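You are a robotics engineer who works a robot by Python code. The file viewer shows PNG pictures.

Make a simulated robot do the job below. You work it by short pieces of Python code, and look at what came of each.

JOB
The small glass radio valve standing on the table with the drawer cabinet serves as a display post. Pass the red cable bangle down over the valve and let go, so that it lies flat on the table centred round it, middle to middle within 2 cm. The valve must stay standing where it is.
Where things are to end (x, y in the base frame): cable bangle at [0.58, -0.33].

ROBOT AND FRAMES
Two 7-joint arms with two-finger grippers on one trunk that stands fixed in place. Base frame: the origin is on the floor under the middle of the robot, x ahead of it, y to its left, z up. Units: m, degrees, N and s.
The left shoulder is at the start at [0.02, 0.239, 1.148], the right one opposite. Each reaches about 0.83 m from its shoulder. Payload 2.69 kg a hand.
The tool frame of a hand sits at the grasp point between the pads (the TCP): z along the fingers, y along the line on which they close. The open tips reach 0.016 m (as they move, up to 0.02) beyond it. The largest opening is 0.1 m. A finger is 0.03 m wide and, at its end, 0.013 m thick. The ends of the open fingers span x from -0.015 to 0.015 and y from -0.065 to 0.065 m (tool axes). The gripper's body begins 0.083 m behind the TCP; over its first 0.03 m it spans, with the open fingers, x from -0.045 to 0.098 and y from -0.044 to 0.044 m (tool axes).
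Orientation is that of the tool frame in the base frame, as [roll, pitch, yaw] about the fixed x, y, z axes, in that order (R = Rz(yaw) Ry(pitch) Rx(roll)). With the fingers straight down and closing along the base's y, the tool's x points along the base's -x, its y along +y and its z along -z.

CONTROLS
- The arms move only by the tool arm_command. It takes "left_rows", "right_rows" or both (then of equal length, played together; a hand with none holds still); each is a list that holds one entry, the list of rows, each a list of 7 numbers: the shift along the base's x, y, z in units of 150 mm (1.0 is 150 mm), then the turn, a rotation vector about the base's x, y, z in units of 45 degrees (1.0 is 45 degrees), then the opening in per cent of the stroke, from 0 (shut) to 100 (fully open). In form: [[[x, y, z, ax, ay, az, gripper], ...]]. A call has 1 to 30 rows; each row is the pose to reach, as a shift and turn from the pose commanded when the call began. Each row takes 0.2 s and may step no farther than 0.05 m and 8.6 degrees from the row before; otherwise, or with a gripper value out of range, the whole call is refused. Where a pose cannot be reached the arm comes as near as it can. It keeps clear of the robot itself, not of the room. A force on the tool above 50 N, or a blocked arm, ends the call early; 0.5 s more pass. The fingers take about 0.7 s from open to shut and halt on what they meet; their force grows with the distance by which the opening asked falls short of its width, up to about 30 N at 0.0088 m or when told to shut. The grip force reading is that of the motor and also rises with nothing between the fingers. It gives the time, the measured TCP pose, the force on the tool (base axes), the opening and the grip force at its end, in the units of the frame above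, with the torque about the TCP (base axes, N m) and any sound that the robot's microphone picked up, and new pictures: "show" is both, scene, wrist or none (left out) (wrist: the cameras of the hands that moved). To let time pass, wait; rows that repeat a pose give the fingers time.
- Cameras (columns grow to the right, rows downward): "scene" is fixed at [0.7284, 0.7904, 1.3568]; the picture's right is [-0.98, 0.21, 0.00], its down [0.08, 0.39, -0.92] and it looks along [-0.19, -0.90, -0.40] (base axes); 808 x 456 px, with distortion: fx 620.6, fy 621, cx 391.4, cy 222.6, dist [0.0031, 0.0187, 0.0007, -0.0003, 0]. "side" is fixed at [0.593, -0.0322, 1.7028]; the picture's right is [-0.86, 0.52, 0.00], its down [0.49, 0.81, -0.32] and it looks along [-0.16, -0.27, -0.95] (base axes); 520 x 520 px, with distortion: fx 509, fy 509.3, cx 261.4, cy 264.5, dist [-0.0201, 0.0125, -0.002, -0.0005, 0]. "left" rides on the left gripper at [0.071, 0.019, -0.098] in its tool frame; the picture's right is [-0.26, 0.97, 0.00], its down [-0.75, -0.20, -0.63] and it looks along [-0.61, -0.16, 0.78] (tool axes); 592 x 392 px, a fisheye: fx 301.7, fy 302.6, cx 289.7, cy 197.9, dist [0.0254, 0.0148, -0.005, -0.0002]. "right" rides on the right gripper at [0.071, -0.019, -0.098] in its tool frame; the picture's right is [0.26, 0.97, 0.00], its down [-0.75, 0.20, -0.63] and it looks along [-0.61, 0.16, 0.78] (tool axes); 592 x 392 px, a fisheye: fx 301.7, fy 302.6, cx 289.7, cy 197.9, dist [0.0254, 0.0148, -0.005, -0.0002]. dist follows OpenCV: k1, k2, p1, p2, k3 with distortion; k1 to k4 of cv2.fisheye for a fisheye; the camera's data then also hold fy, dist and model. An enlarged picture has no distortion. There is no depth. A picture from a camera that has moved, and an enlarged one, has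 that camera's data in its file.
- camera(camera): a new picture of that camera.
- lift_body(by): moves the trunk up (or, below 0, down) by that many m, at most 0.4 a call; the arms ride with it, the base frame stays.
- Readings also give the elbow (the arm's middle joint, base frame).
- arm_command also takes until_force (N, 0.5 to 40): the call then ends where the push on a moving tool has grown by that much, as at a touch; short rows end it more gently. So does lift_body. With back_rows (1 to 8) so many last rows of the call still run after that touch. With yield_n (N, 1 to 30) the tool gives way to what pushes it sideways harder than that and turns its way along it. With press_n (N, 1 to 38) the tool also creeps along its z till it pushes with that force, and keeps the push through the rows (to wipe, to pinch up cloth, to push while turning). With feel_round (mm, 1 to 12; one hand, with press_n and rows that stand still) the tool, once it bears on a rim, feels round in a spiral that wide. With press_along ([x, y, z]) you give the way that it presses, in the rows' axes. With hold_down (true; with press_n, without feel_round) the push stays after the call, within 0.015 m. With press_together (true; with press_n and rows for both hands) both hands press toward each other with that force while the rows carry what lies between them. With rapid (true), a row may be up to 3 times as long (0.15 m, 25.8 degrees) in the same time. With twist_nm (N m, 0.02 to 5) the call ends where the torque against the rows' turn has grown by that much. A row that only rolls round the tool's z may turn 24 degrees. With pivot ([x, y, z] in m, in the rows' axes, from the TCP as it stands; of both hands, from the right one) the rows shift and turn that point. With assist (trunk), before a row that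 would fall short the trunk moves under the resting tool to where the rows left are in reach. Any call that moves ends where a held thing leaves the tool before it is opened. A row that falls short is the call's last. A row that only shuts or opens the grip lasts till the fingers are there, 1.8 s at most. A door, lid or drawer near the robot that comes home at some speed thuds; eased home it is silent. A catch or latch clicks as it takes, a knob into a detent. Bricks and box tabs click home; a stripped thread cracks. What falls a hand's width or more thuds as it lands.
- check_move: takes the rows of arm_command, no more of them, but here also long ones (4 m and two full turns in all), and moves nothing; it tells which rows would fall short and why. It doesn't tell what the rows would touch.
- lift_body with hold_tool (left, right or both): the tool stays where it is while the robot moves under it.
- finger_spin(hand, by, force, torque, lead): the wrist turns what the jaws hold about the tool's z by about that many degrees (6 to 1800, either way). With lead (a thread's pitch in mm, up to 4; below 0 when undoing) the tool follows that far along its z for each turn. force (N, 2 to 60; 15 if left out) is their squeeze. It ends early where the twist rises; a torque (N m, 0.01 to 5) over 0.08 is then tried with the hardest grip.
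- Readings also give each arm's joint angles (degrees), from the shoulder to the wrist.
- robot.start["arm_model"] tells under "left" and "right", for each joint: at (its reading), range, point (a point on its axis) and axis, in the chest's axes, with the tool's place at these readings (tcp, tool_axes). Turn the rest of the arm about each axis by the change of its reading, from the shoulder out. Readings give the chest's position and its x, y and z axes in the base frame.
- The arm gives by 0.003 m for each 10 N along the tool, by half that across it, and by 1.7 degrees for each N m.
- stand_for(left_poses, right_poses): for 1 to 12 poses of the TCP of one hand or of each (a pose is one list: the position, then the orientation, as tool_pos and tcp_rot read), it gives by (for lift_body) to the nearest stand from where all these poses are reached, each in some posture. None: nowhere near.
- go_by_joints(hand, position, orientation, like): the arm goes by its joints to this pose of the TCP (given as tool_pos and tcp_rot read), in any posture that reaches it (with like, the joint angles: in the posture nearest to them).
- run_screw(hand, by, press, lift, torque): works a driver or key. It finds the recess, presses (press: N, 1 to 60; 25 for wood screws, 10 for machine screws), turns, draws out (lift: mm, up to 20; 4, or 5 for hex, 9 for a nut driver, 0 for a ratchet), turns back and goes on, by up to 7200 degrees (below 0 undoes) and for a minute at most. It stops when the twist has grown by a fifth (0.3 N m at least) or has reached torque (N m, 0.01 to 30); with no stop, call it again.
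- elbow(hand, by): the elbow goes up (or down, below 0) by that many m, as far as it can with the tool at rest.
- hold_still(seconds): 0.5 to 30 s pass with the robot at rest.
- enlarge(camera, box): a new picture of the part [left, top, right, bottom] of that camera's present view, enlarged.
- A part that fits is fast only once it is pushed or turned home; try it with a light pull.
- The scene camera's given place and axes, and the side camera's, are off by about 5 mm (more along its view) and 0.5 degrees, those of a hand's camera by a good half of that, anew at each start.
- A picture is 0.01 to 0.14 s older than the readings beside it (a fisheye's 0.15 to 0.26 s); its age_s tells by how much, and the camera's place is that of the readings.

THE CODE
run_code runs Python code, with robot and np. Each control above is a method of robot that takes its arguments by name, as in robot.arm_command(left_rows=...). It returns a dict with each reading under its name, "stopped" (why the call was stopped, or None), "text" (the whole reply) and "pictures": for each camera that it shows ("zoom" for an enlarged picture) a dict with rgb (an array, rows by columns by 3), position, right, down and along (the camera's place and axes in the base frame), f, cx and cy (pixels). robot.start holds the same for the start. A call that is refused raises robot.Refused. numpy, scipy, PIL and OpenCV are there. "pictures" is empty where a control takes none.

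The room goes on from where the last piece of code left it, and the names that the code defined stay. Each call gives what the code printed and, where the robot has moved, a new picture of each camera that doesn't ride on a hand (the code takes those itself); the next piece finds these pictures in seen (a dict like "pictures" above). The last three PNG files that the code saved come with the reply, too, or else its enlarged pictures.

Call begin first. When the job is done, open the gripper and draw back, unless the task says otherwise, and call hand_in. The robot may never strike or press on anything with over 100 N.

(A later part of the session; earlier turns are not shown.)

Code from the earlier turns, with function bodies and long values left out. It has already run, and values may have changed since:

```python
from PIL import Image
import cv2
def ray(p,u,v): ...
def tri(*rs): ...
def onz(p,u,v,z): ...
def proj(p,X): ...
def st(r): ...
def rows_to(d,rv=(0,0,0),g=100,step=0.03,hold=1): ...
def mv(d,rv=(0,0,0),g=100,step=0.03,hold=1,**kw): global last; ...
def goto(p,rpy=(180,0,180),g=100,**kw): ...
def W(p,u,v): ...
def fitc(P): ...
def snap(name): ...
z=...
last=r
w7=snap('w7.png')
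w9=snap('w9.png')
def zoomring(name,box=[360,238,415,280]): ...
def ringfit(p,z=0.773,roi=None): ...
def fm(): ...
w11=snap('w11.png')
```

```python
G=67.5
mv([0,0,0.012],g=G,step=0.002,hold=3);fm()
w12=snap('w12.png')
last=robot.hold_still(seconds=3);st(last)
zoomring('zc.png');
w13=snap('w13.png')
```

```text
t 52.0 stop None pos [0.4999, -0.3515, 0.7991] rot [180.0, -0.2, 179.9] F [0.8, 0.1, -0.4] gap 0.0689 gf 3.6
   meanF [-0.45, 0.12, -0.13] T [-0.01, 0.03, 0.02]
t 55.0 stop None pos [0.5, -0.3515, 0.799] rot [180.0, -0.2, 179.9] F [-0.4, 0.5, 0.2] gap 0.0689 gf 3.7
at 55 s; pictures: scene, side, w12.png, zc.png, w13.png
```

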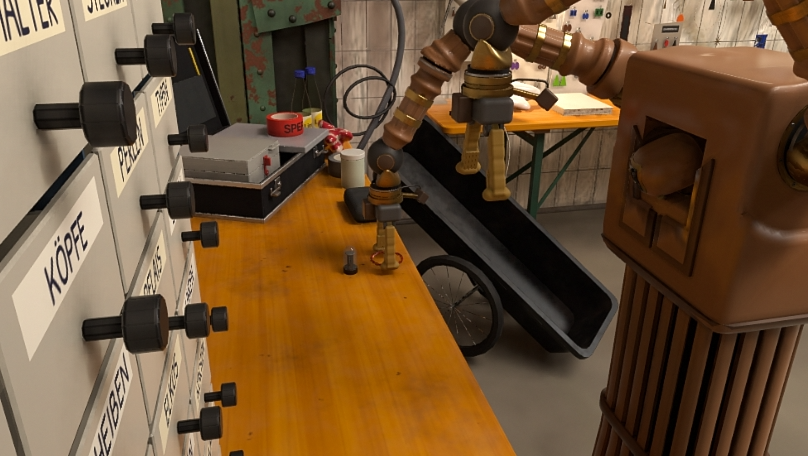

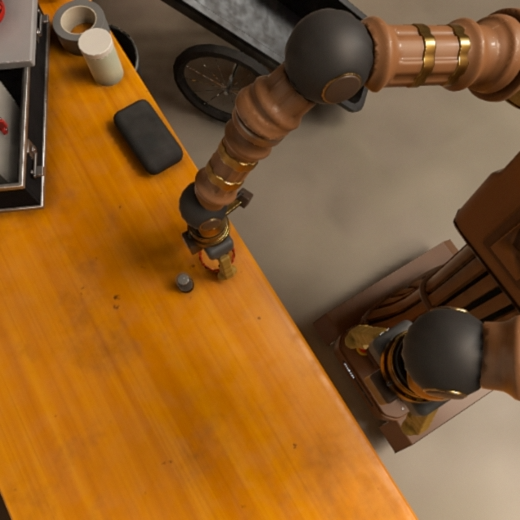

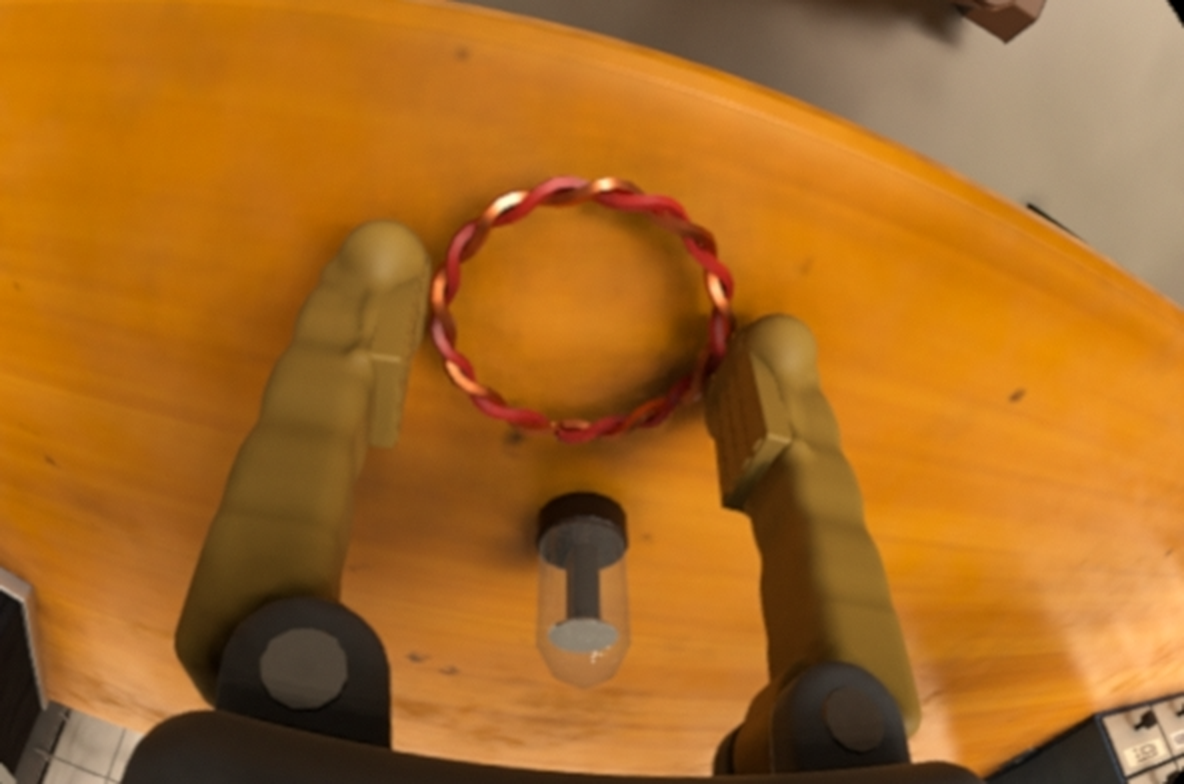

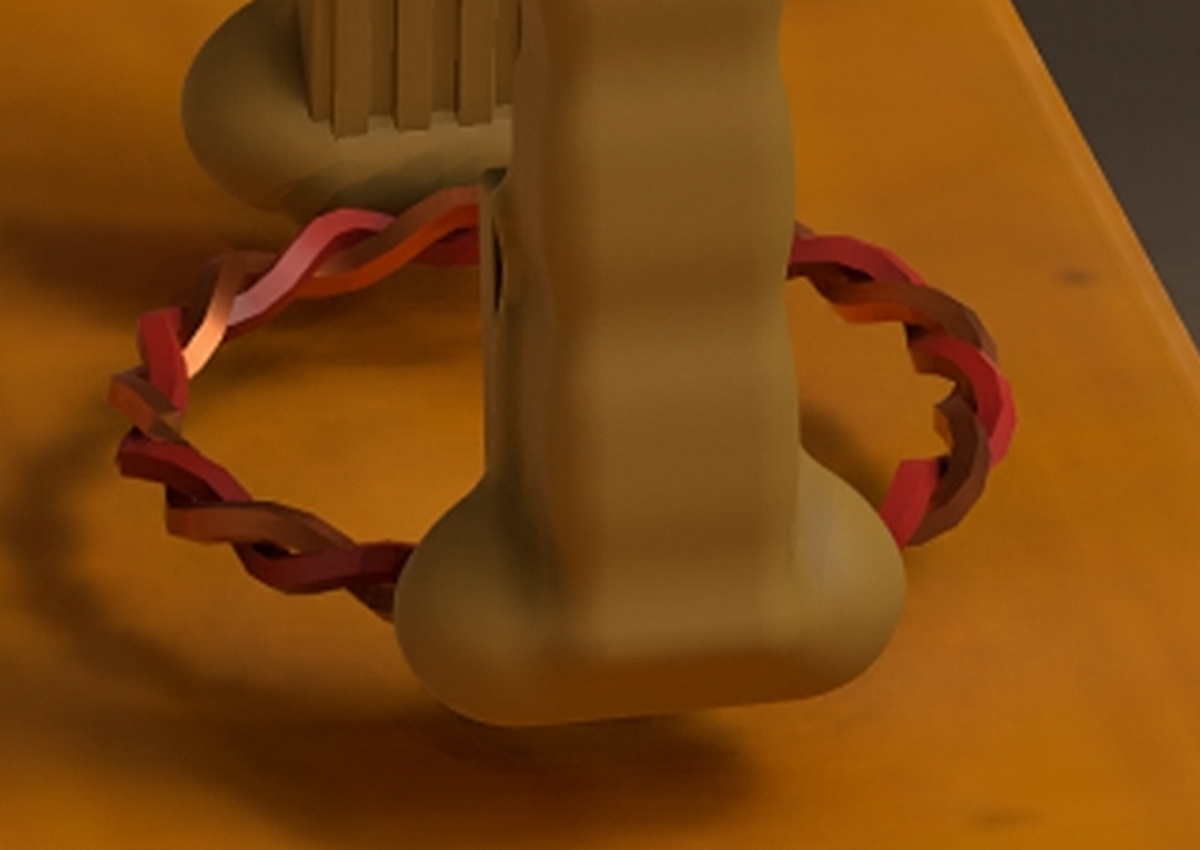

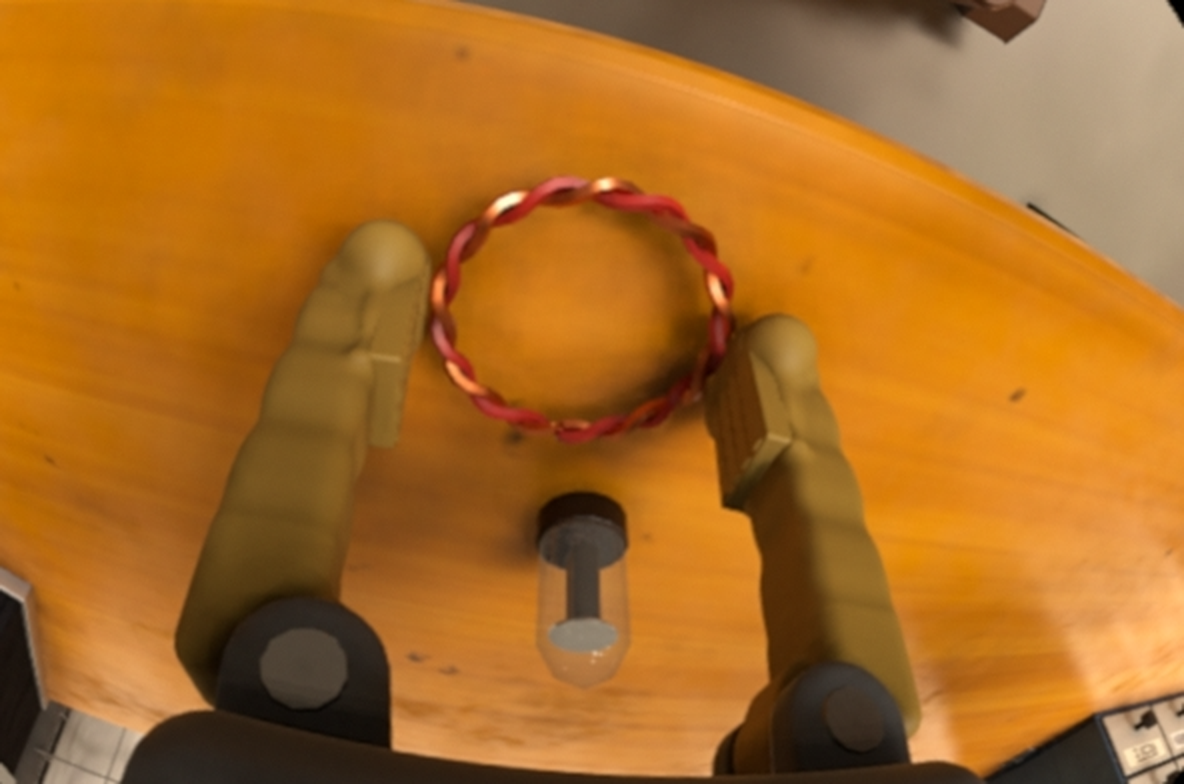

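```python
mv([0,0,0.071],g=G,step=0.006,hold=1)
assert last['right_grip_force']>2 and last['stopped'] is None
p=np.array(last['right_tool_pos'])
mv([0.579-p[0],-0.329-p[1],0],g=G,step=0.006,hold=2)
w14=snap('w14.png')
z=robot.enlarge(camera='scene',box=[300,205,410,285])['pictures']['zoom'];Image.fromarray(z['rgb']).save('zs.png')
zr=last['right_tool_pos'][2]-0.0167
print(ringfit(w14,zr))
```

```text
t 57.4 stop stopped in row 10 (right hand): the held thing left the tool; the commanded pose is now the measured one pos [0.5004, -0.3514, 0.8475] rot [-180.0, -0.1, 179.9] F [0.6, -0.2, -0.2] gap 0.0672 gf 0.0
Traceback (most recent call last):
  File "code18", line 3, in <module>
    assert last['right_grip_force']>2 and last['stopped'] is None
           ^^^^^^^^^^^^^^^^^^^^^^^^^^^^^^^^^^^^^^^^^^^^^^^^^^^^^^
AssertionError
at 57 s; pictures: scene, side
```

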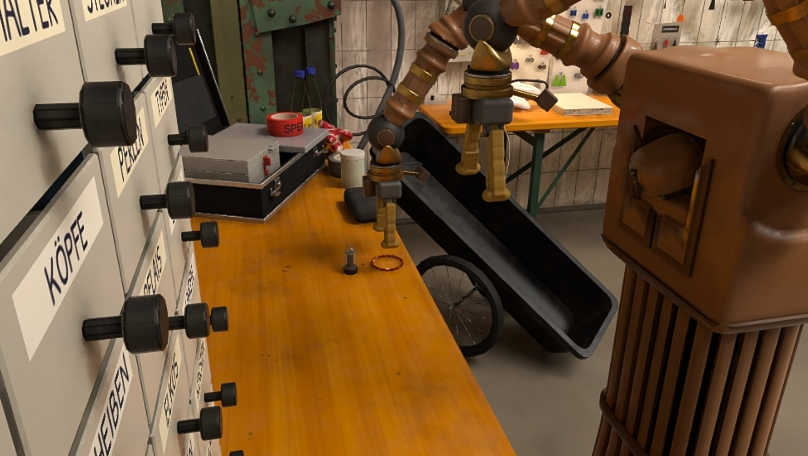

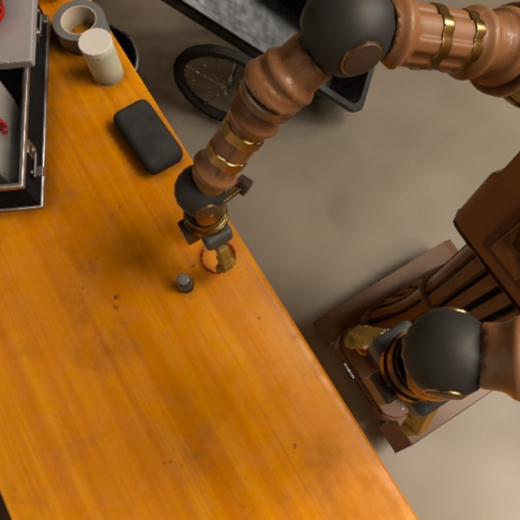

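```python
print(last['text'])
w14=snap('w14.png')
print(ringfit(w14))
z=robot.enlarge(camera='scene',box=[325,205,435,285])['pictures']['zoom'];Image.fromarray(z['rgb']).save('zs.png')
```

```text
t: 57.4
left_tool_pos: [0.4311, -0.0057, 1.0765]
left_tcp_rot: [179.9, -0.1, 180.0]
left_contact_force: [-0.6, -0.3, 0.3]
left_wrist_torque: [0.02, 0.01, 0.01]
left_finger_gap: 0.1001
left_grip_force: 0.1
left_joint angles: [150.2, -9.6, 35.1, 90.2, -11.9, -60.0, 41.0]
left_elbow: [0.1967, 0.1674, 1.4066]
right_tool_pos: [0.5004, -0.3514, 0.8475]
right_tcp_rot: [-180.0, -0.1, 179.9]
right_contact_force: [0.6, -0.2, -0.2]
right_wrist_torque: [-0.04, 0.01, 0.02]
right_finger_gap: 0.0672
right_grip_force: 0.0
right_joint angles: [123.0, 13.6, -5.0, 89.2, -5.3, -32.2, -9.6]
right_elbow: [0.2974, -0.318, 1.2934]
right joints allow a turn about the tool's z of: [220.0, -200.0]
trunk travel left (down, up): [-0.375, 0.315]
chest position: [0.0201, -0.0008, 1.1481]
chest axes: [[0.9998, 0.0, -0.0177], [0.0, 1.0, 0.0002], [0.0177, -0.0002, 0.9998]]
stopped in row 10 (right hand): the held thing left the tool; the commanded pose is now the measured one
(array([ 0.5008, -0.3496]), np.float64(0.03124202661216062), 329)
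at 57 s; pictures: w14.png, zs.png
```

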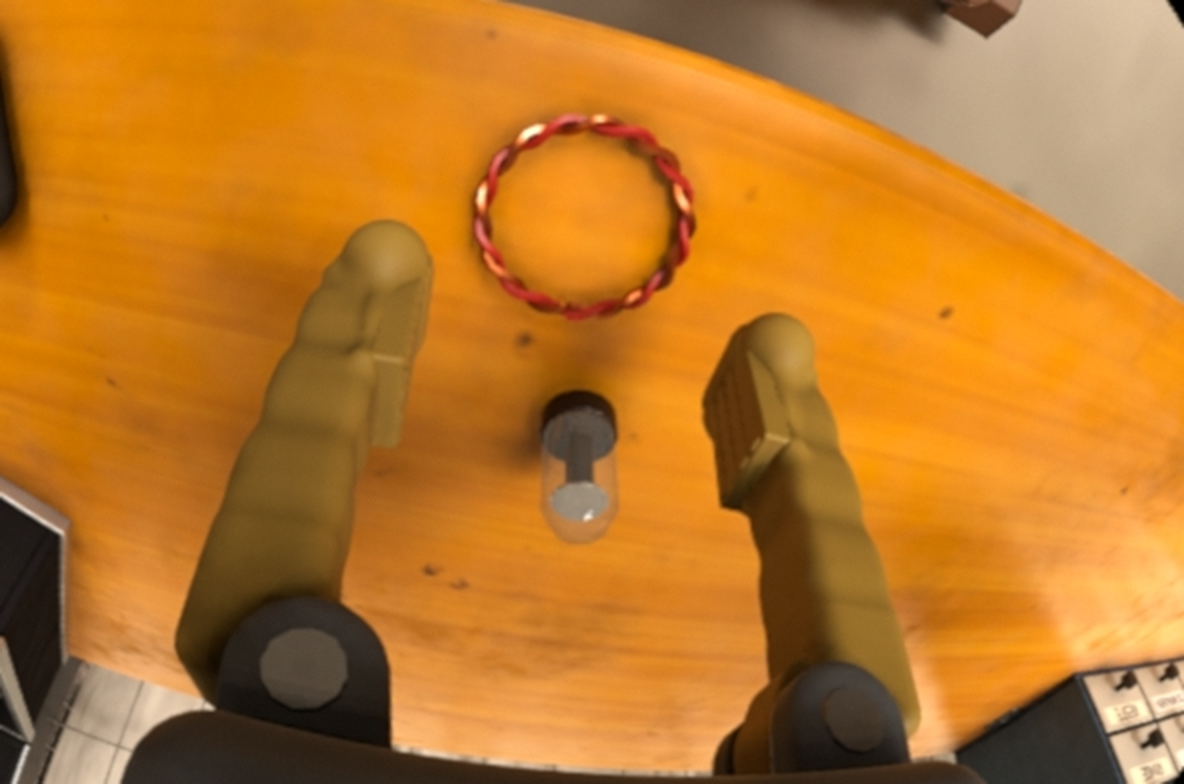

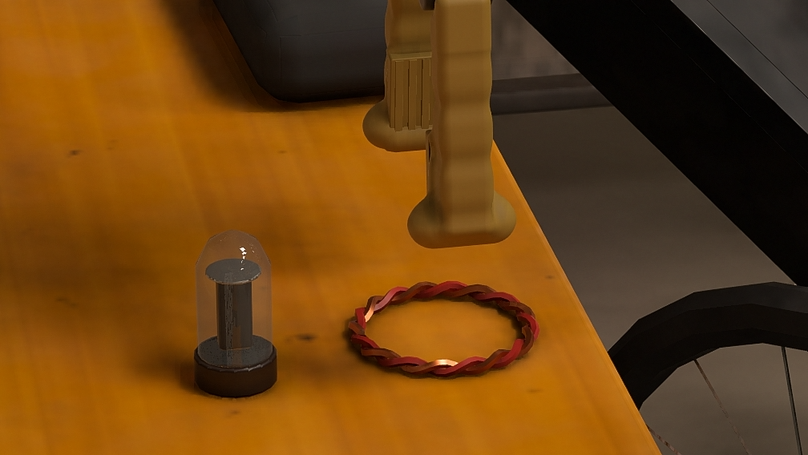

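```python
def redness(p):
    im=p['rgb'].astype(np.float32);return np.clip(0.48-im[...,1]/(im[...,0]+5),0,1)
def shift(a,b,box):
    l,t,r,bb=box;A=redness(a)[t:bb,l:r];B=redness(b)[t:bb,l:r]
    M=np.eye(2,3,dtype=np.float32)
    cc,M=cv2.findTransformECC(A,B,M,cv2.MOTION_TRANSLATION,(3,100,1e-6),None,3);return M[:,2].round(2)
for nm,box in dict(left=(212,120,240,185),right=(340,115,372,180),top=(255,83,335,115),bottom=(255,200,330,226)).items():
    print(nm,shift(w11,w12,box),shift(w12,w13,box))
zz=robot.enlarge(camera='right',box=[160,95,250,235])['pictures']['zoom'];Image.fromarray(zz['rgb']).resize((1184,784),Image.LANCZOS).save('za.png')
zz=robot.enlarge(camera='right',box=[330,145,430,265])['pictures']['zoom'];Image.fromarray(zz['rgb']).resize((1184,784),Image.LANCZOS).save('zb.png')
zz=robot.enlarge(camera='right',box=[230,50,355,165])['pictures']['zoom'];Image.fromarray(zz['rgb']).resize((1184,784),Image.LANCZOS).save('zc.png')
```

```text
left [0.36 0.14] [-0.02  0.01]
right [ 0.41 -0.08] [-0.01 -0.03]
top [0.29 0.23] [-0.02  0.01]
bottom [0.43 0.14] [ 0.02 -0.01]
at 57 s; pictures: za.png, zb.png, zc.png
```

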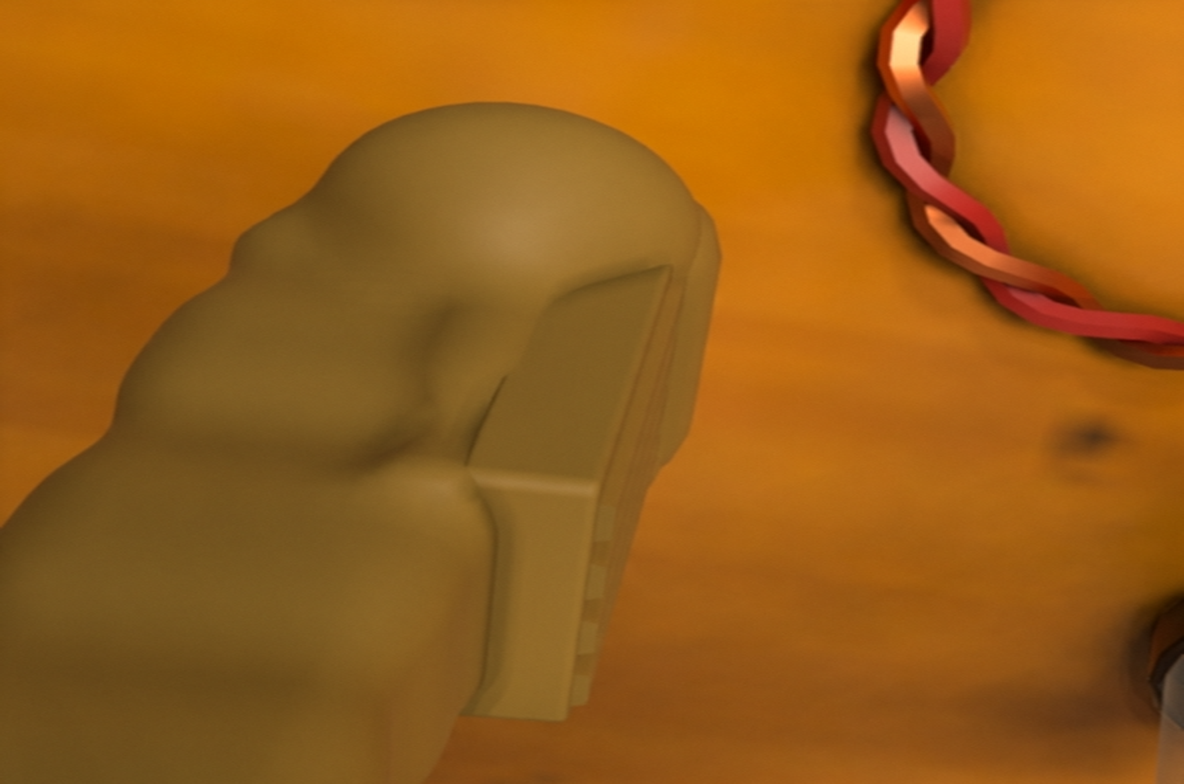

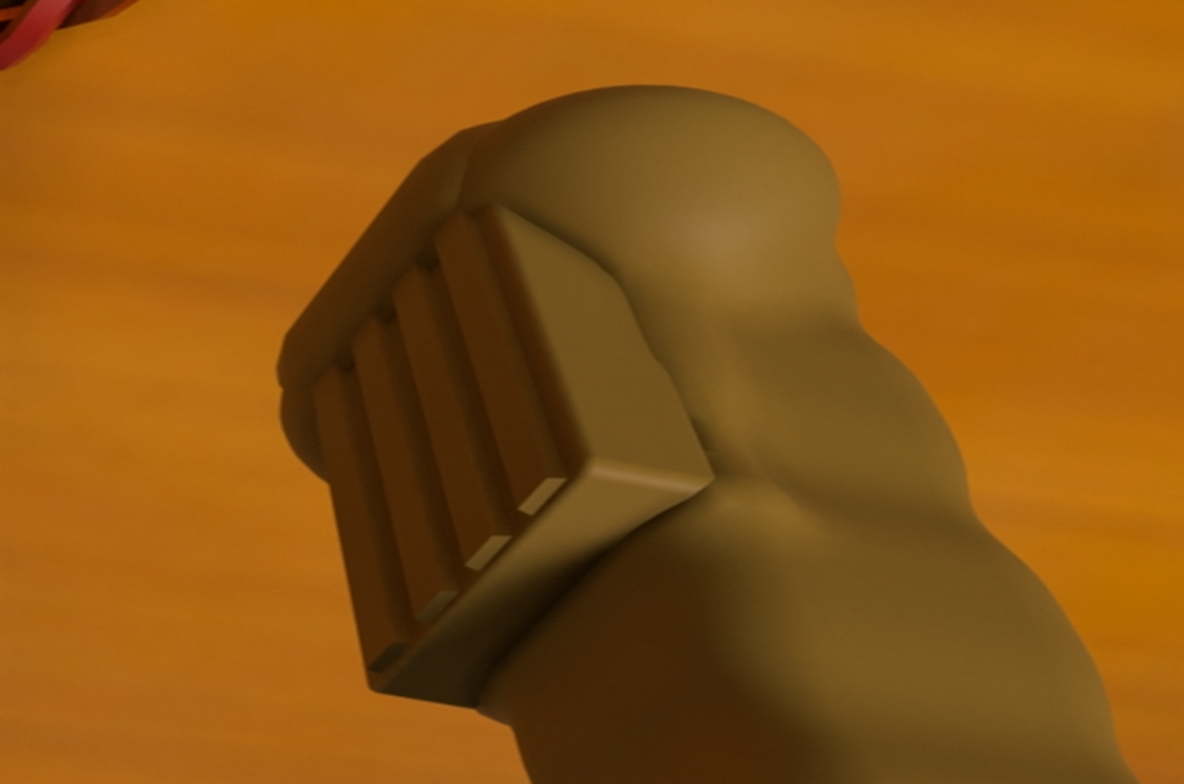

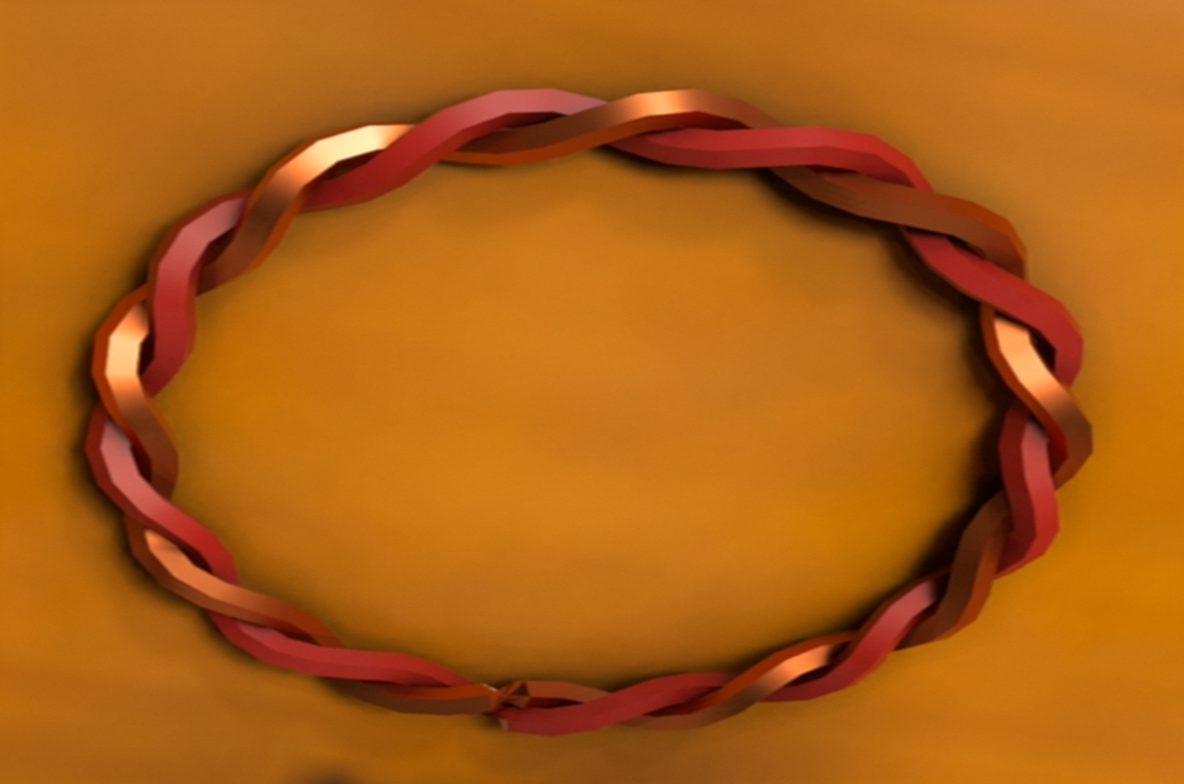

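```python
c11=ringfit(w11,roi=[0.5,-0.35])[0]; bias=c11-np.array([0.5007,-0.3505]);print('bias',bias)
mv([0,0,0],g=80)
goto([0.5008,-0.3496,0.796],g=80,step=0.01,hold=3)
w15=snap('w15.png');c=ringfit(w15)[0]-bias;print(c)
p=np.array(last['right_tool_pos'])
mv([c[0]-p[0],c[1]-p[1],-0.003],g=75,step=0.002,hold=3)
for i in range(12):
    mv([0,0,-0.001],g=75,hold=2);fm()
    if last['right_mean force'][2]>5: break
w15=snap('w15.png');print(ringfit(w15)[0]-bias)
```

```text
bias [0.0006 0.0004]
t 58.2 stop None pos [0.5004, -0.3509, 0.8475] rot [179.9, -0.2, 180.0] F [0.2, 1.0, 0.4] gap 0.0801 gf 0.1
t 60.1 stop None pos [0.4993, -0.3485, 0.7954] rot [179.9, 0.0, 179.9] F [0.6, -0.3, -0.1] gap 0.0801 gf 0.0
[ 0.4983 -0.3486]
t 61.2 stop None pos [0.498, -0.3484, 0.7923] rot [179.9, -0.1, 179.9] F [0.6, -0.7, 0.0] gap 0.0752 gf 0.0
t 61.9 stop None pos [0.5001, -0.349, 0.7921] rot [179.9, -0.1, 179.9] F [0.1, 1.2, -0.3] gap 0.0752 gf 0.1
   meanF [0.04, 0.37, 0.31] T [-0.01, -0.01, -0.02]
t 62.6 stop None pos [0.4986, -0.3498, 0.7909] rot [179.9, -0.1, 179.9] F [0.6, 0.5, 0.3] gap 0.0752 gf 0.0
   meanF [0.4, 0.09, -0.26] T [0.01, 0.0, 0.02]
t 63.3 stop None pos [0.4975, -0.3486, 0.7886] rot [179.9, -0.1, 179.9] F [0.7, -0.6, 0.1] gap 0.0752 gf 0.1
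   meanF [-0.04, -0.31, -0.2] T [-0.04, -0.02, 0.01]
t 64.0 stop None pos [0.4974, -0.3486, 0.7883] rot [-180.0, -0.1, 179.9] F [0.8, 1.6, 2.0] gap 0.0747 gf 0.1
   meanF [-0.1, 0.81, 1.04] T [-0.07, -0.02, 0.02]
t 64.7 stop None pos [0.4973, -0.3486, 0.7883] rot [-180.0, 0.0, 179.9] F [0.0, -0.5, 5.4] gap 0.0747 gf 0.0
   meanF [-0.45, -0.75, 4.37] T [-0.02, 0.01, 0.0]
t 65.4 stop None pos [0.4973, -0.3486, 0.7883] rot [-180.0, 0.0, 179.9] F [-0.7, -1.2, 7.3] gap 0.0747 gf 0.1
   meanF [-0.82, -0.52, 6.99] T [0.03, 0.0, -0.01]
[ 0.4993 -0.3486]
at 65 s; pictures: scene, side, w15.png
```

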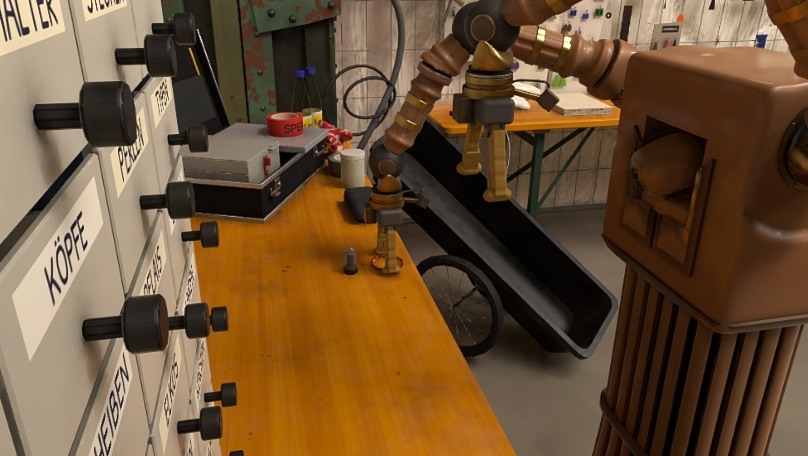

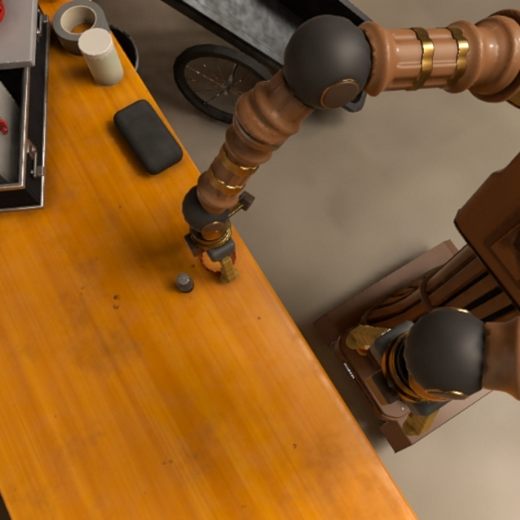

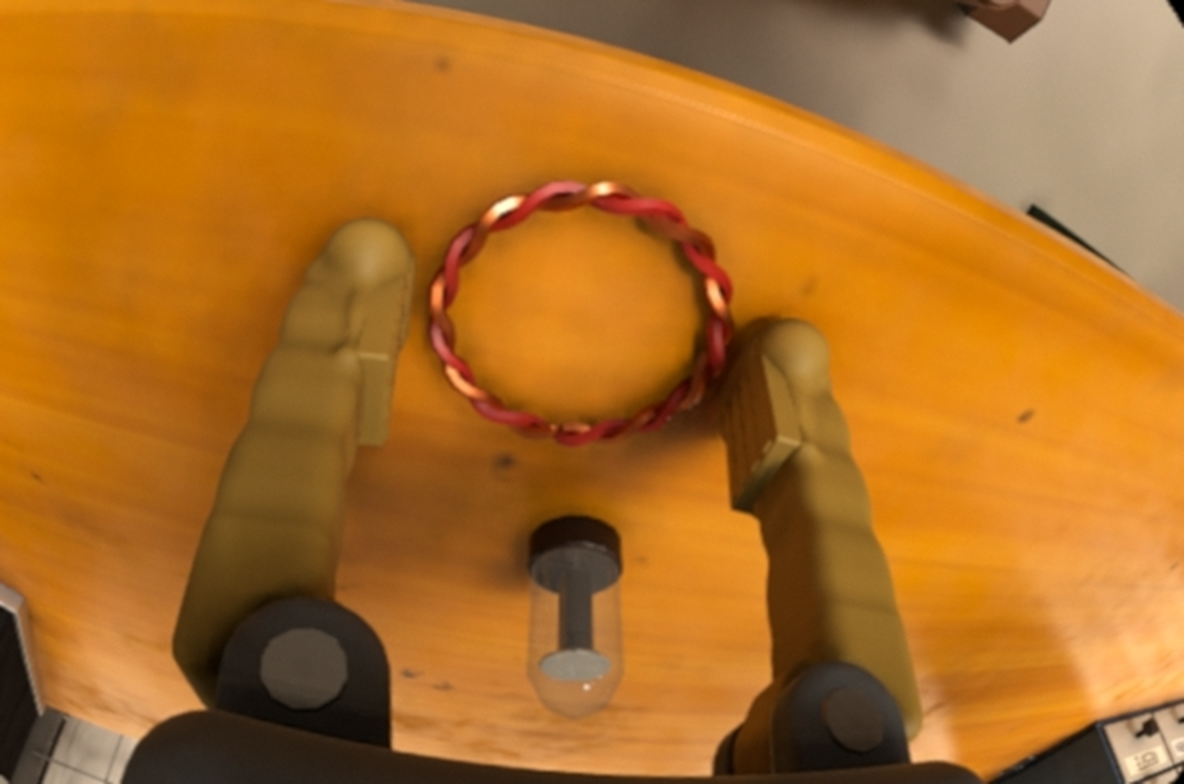

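```python
mv([0,0,0],g=71,hold=3);fm()
mv([0,0,0],g=67.5,hold=3);fm()
wa=snap('wa.png')
mv([0,0,0],g=64.2,hold=3);fm()
wb=snap('wb.png')
boxes=dict(left=(212,120,240,185),right=(340,115,372,180),top=(255,83,335,115),bottom=(255,200,330,226))
def cmp(a,b):
    try: print('   shift',{nm:shift(a,b,box).tolist() for nm,box in boxes.items()})
    except Exception as e: print('   no match')
cmp(wa,wb)
zoomring('zc.png');
```

```text
t 66.6 stop None pos [0.4972, -0.3484, 0.7885] rot [-180.0, -0.1, 179.9] F [-0.4, 0.3, 8.6] gap 0.0711 gf 0.0
   meanF [-0.86, -0.43, 8.42] T [-0.01, 0.04, 0.04]
t 68.8 stop None pos [0.4975, -0.3481, 0.7887] rot [-180.0, -0.1, 179.9] F [-0.7, -0.6, 7.4] gap 0.0684 gf 3.0
   meanF [-0.7, -0.71, 8.16] T [0.03, 0.03, 0.01]
t 70.0 stop None pos [0.4984, -0.3482, 0.7893] rot [-180.0, -0.1, 179.9] F [0.3, 0.5, 6.1] gap 0.0689 gf 13.0
   meanF [-0.69, -0.1, 7.45] T [-0.14, 0.02, -0.04]
   shift {'left': [0.15000000596046448, 0.03999999910593033], 'right': [-0.07000000029802322, -0.10000000149011612], 'top': [0.07000000029802322, 0.03999999910593033], 'bottom': [0.07999999821186066, 0.03999999910593033]}
at 70 s; pictures: scene, side, wa.png, wb.png, zc.png
```

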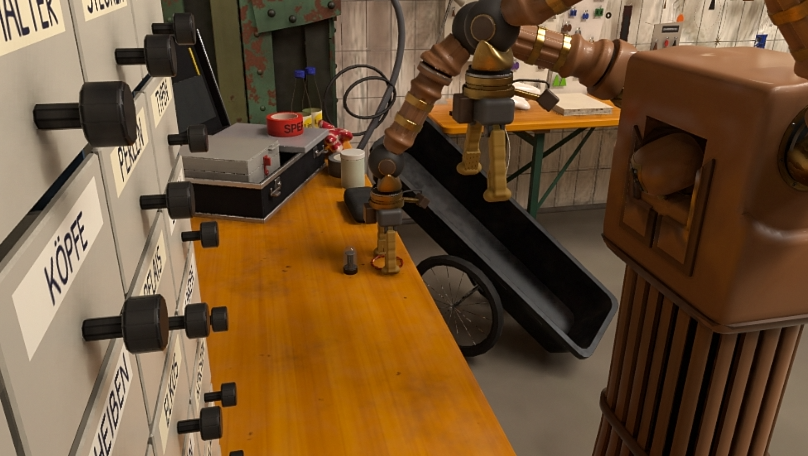

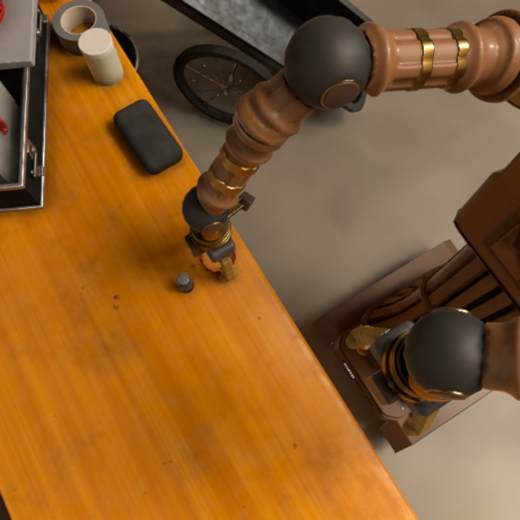

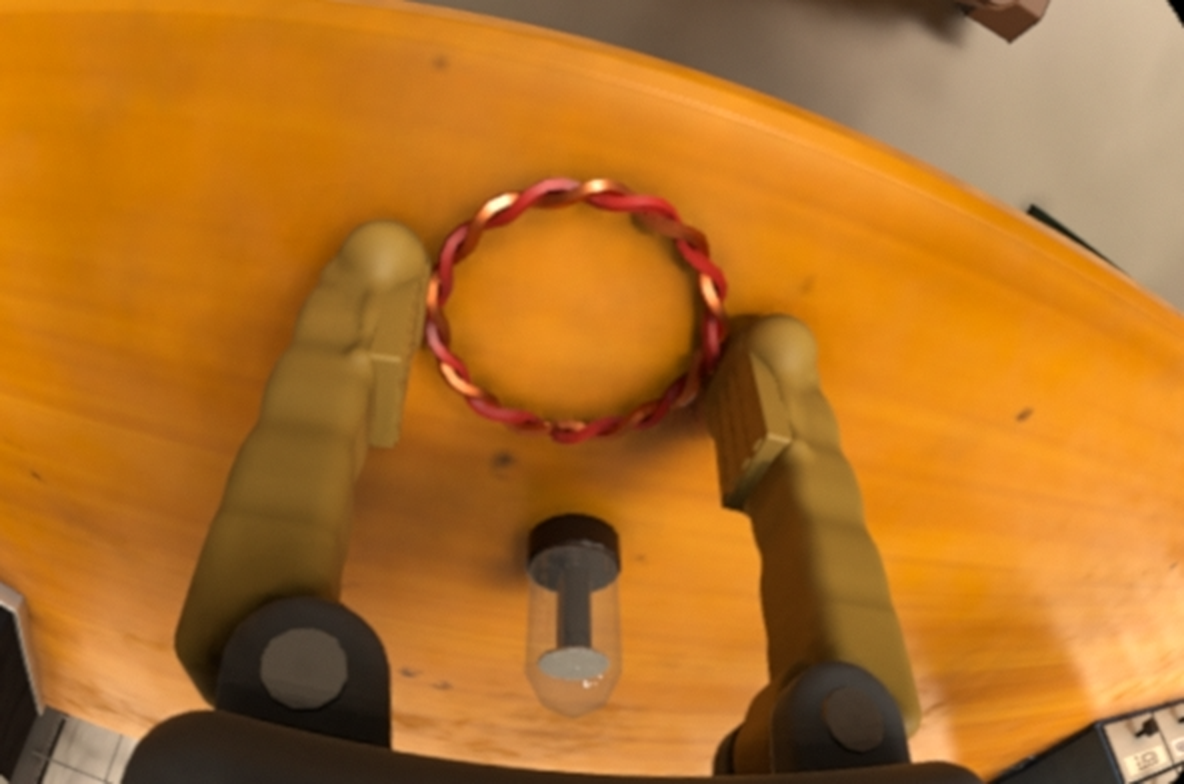

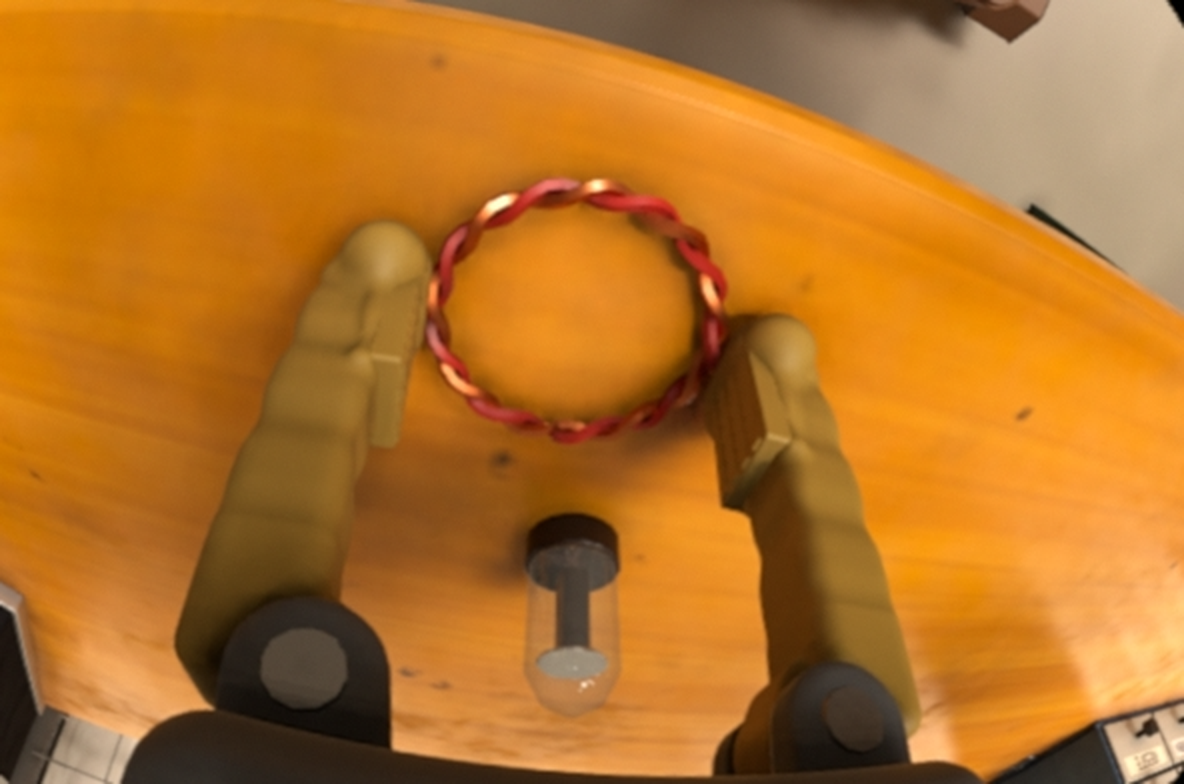

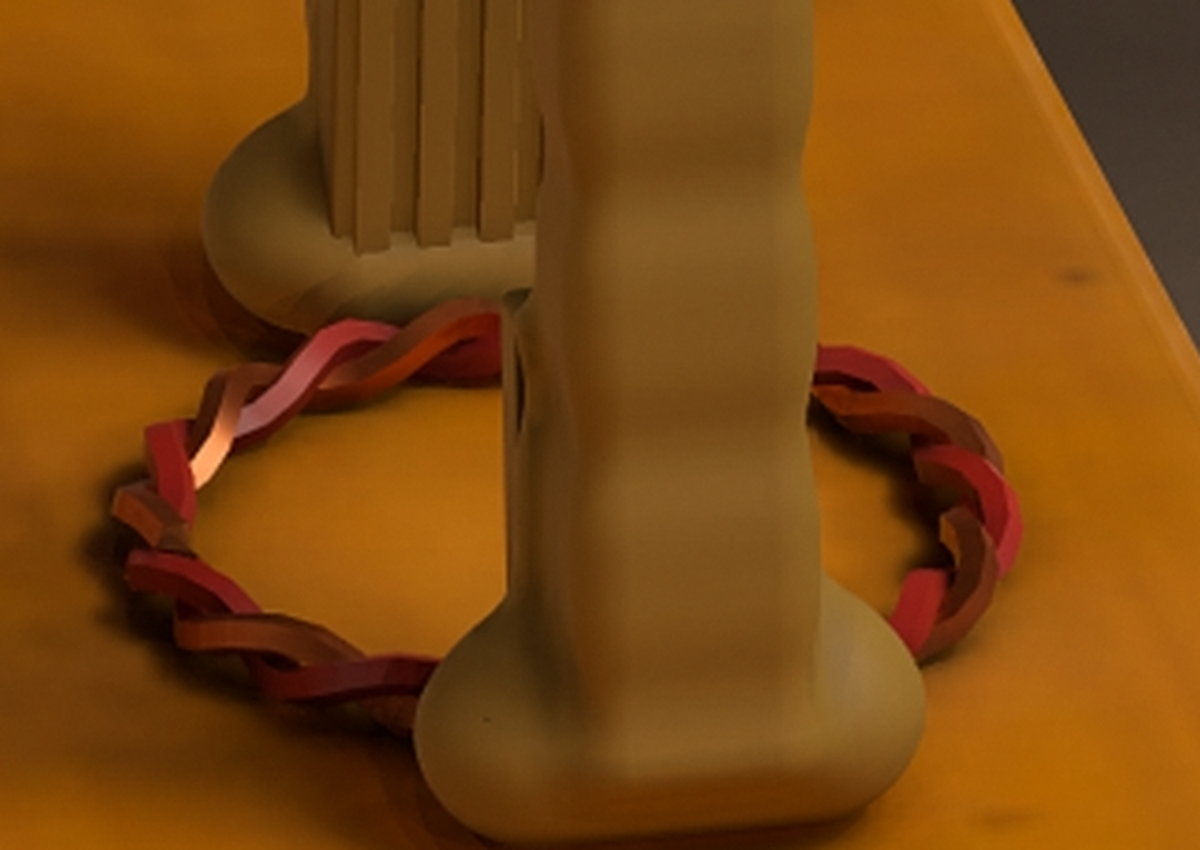

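```python
G=64.2
def ok(): return last['stopped'] is None and last['right_grip_force']>6
def peek():
    p=robot.camera(camera='right')['pictures']['right'];cmp(wb,p);return p
mv([0,0,0.009],g=G,step=0.002,hold=2);p=peek()
for d in ([0,0.03,0],[0,-0.06,0],[0,0.03,0.005],[0,0,-0.005],[0.015,0,0],[-0.015,0,0]):
    if not ok(): break
    mv(d,g=G,step=0.008,hold=2);p=peek()
zoomring('zc.png');
wc=snap('wc.png')
```

```text
t 71.5 stop None pos [0.4994, -0.3504, 0.7954] rot [179.9, 0.0, 179.9] F [-0.7, 0.6, 0.8] gap 0.0689 gf 14.2
   shift {'left': [-0.09000000357627869, 0.1899999976158142], 'right': [-0.05000000074505806, -0.11999999731779099], 'top': [-0.10999999940395355, 0.11999999731779099], 'bottom': [-0.09000000357627869, 0.0]}
t 72.8 stop None pos [0.5006, -0.3191, 0.7943] rot [179.9, 0.0, 179.9] F [0.2, 0.0, -0.7] gap 0.0689 gf 12.5
   shift {'left': [-0.009999999776482582, 0.25999999046325684], 'right': [-0.18000000715255737, -0.1599999964237213], 'top': [-0.009999999776482582, 0.09000000357627869], 'bottom': [-0.18000000715255737, -0.23000000417232513]}
t 74.9 stop None pos [0.4994, -0.3791, 0.7957] rot [179.8, 0.1, 179.9] F [0.3, 0.7, -0.1] gap 0.0689 gf 12.8
   shift {'left': [-0.019999999552965164, 0.3799999952316284], 'right': [0.019999999552965164, -0.019999999552965164], 'top': [-0.33000001311302185, 0.28999999165534973], 'bottom': [-0.28999999165534973, 0.05000000074505806]}
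t 76.2 stop None pos [0.4977, -0.3481, 0.7998] rot [179.9, 0.1, 179.9] F [0.5, -0.4, -0.1] gap 0.0689 gf 13.4
   shift {'left': [0.05999999865889549, 0.47999998927116394], 'right': [-0.18000000715255737, -0.23999999463558197], 'top': [-0.3799999952316284, 0.36000001430511475], 'bottom': [-0.23999999463558197, -0.009999999776482582]}
t 77.0 stop None pos [0.4989, -0.3504, 0.7954] rot [179.8, 0.0, 179.9] F [0.0, 0.4, -0.2] gap 0.0689 gf 12.5
   shift {'left': [-0.07999999821186066, 0.4000000059604645], 'right': [-0.05000000074505806, 0.03999999910593033], 'top': [-0.4000000059604645, 0.4300000071525574], 'bottom': [-0.10999999940395355, 0.17000000178813934]}
t 77.9 stop None pos [0.5144, -0.3486, 0.7951] rot [179.9, 0.0, 179.9] F [0.9, 0.1, 0.3] gap 0.0689 gf 12.5
   shift {'left': [-0.05000000074505806, 0.4300000071525574], 'right': [-0.10000000149011612, 0.009999999776482582], 'top': [-0.38999998569488525, 0.41999998688697815], 'bottom': [-0.10000000149011612, 0.05000000074505806]}
t 78.9 stop None pos [0.4989, -0.3494, 0.7951] rot [179.8, 0.1, 179.9] F [-0.6, -0.2, -0.2] gap 0.0689 gf 12.7
   shift {'left': [-0.15000000596046448, 0.6000000238418579], 'right': [-0.1599999964237213, 0.019999999552965164], 'top': [-0.4399999976158142, 0.46000000834465027], 'bottom': [-0.009999999776482582, 0.10999999940395355]}
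at 79 s; pictures: scene, side, zc.png, wc.png
```

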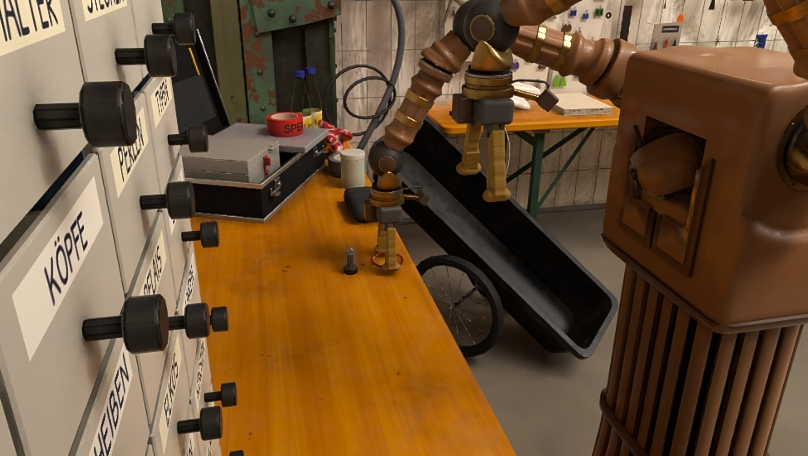

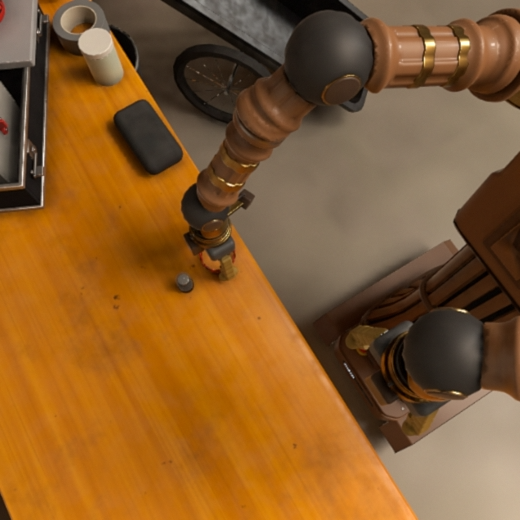

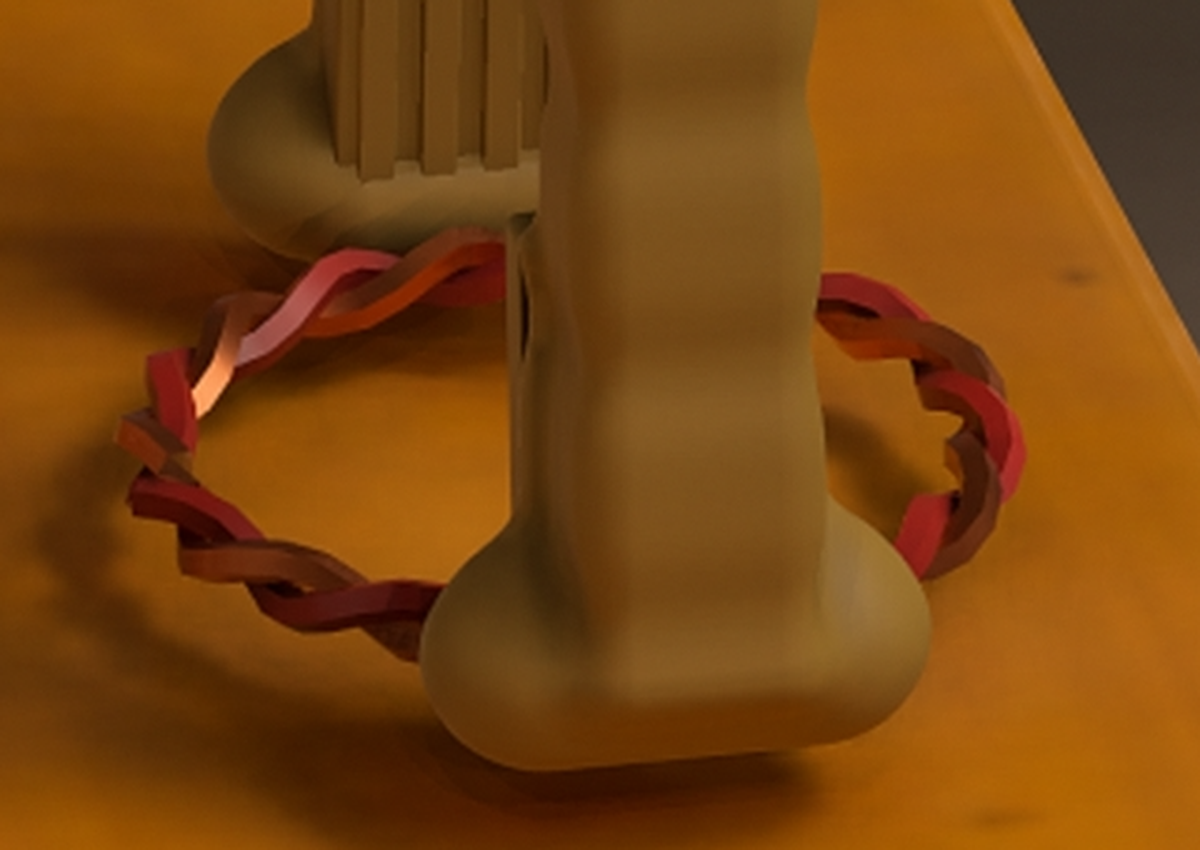

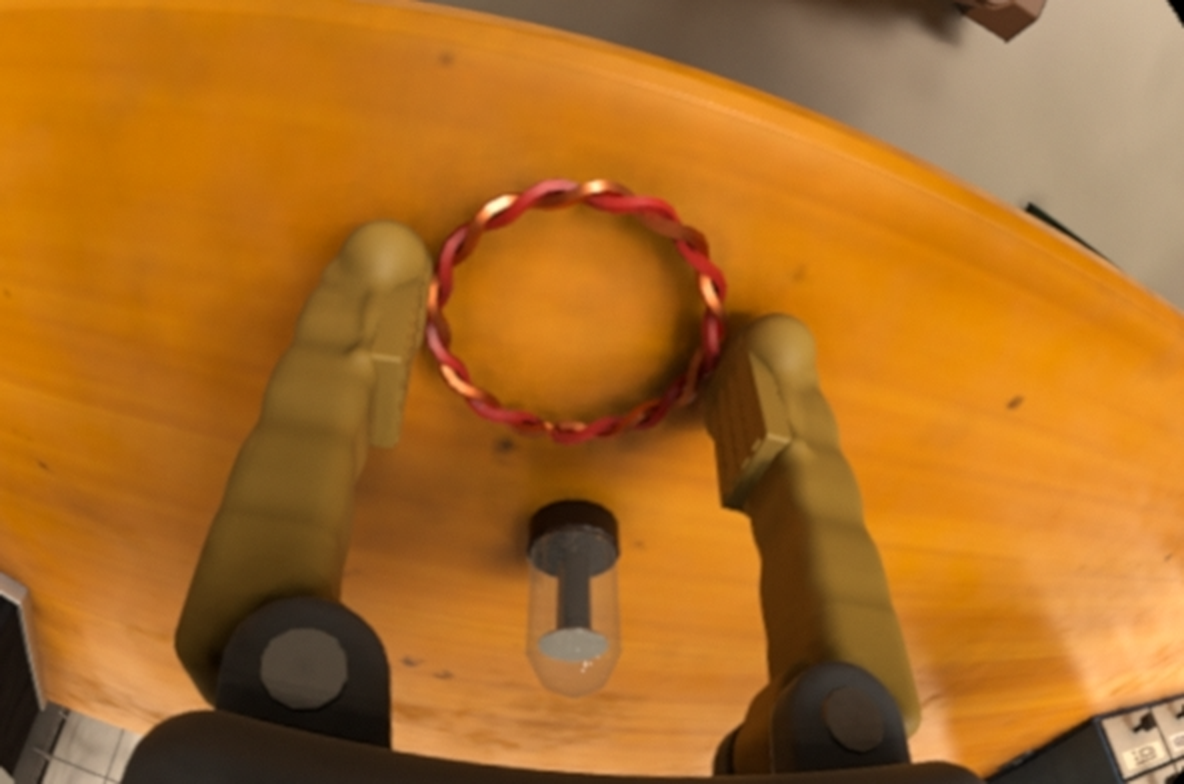

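```python
mv([0,0,0.866-last['right_tool_pos'][2]],g=G,step=0.008,hold=1);p=peek()
assert ok()
q=np.array(last['right_tool_pos'])
mv([0.578-q[0],-0.329-q[1],0],g=G,step=0.008,hold=2);p=peek()
assert ok()
wd=snap('wd.png')
z=robot.enlarge(camera='scene',box=[300,205,410,285])['pictures']['zoom'];Image.fromarray(z['rgb']).save('zs.png');zs=z
print(ringfit(wd,last['right_tool_pos'][2]-0.016))
```

```text
t 81.3 stop None pos [0.4982, -0.3496, 0.8671] rot [179.9, 0.0, 179.9] F [0.2, 0.4, -0.1] gap 0.0689 gf 12.9
   shift {'left': [-0.029999999329447746, 0.7799999713897705], 'right': [-0.009999999776482582, 0.1899999976158142], 'top': [-0.25, 0.019999999552965164], 'bottom': [0.5799999833106995, -0.3100000023841858]}
t 84.7 stop None pos [0.5791, -0.328, 0.8657] rot [179.9, 0.0, 179.9] F [0.1, 0.3, 1.1] gap 0.0685 gf 12.7
   shift {'left': [-0.09000000357627869, 1.1100000143051147], 'right': [-0.18000000715255737, 0.20999999344348907], 'top': [-0.27000001072883606, 0.1599999964237213], 'bottom': [0.44999998807907104, -0.14000000059604645]}
(array([ 0.5805, -0.3285]), np.float64(0.031931617626677955), 723)
at 85 s; pictures: scene, side, wd.png, zs.png
```

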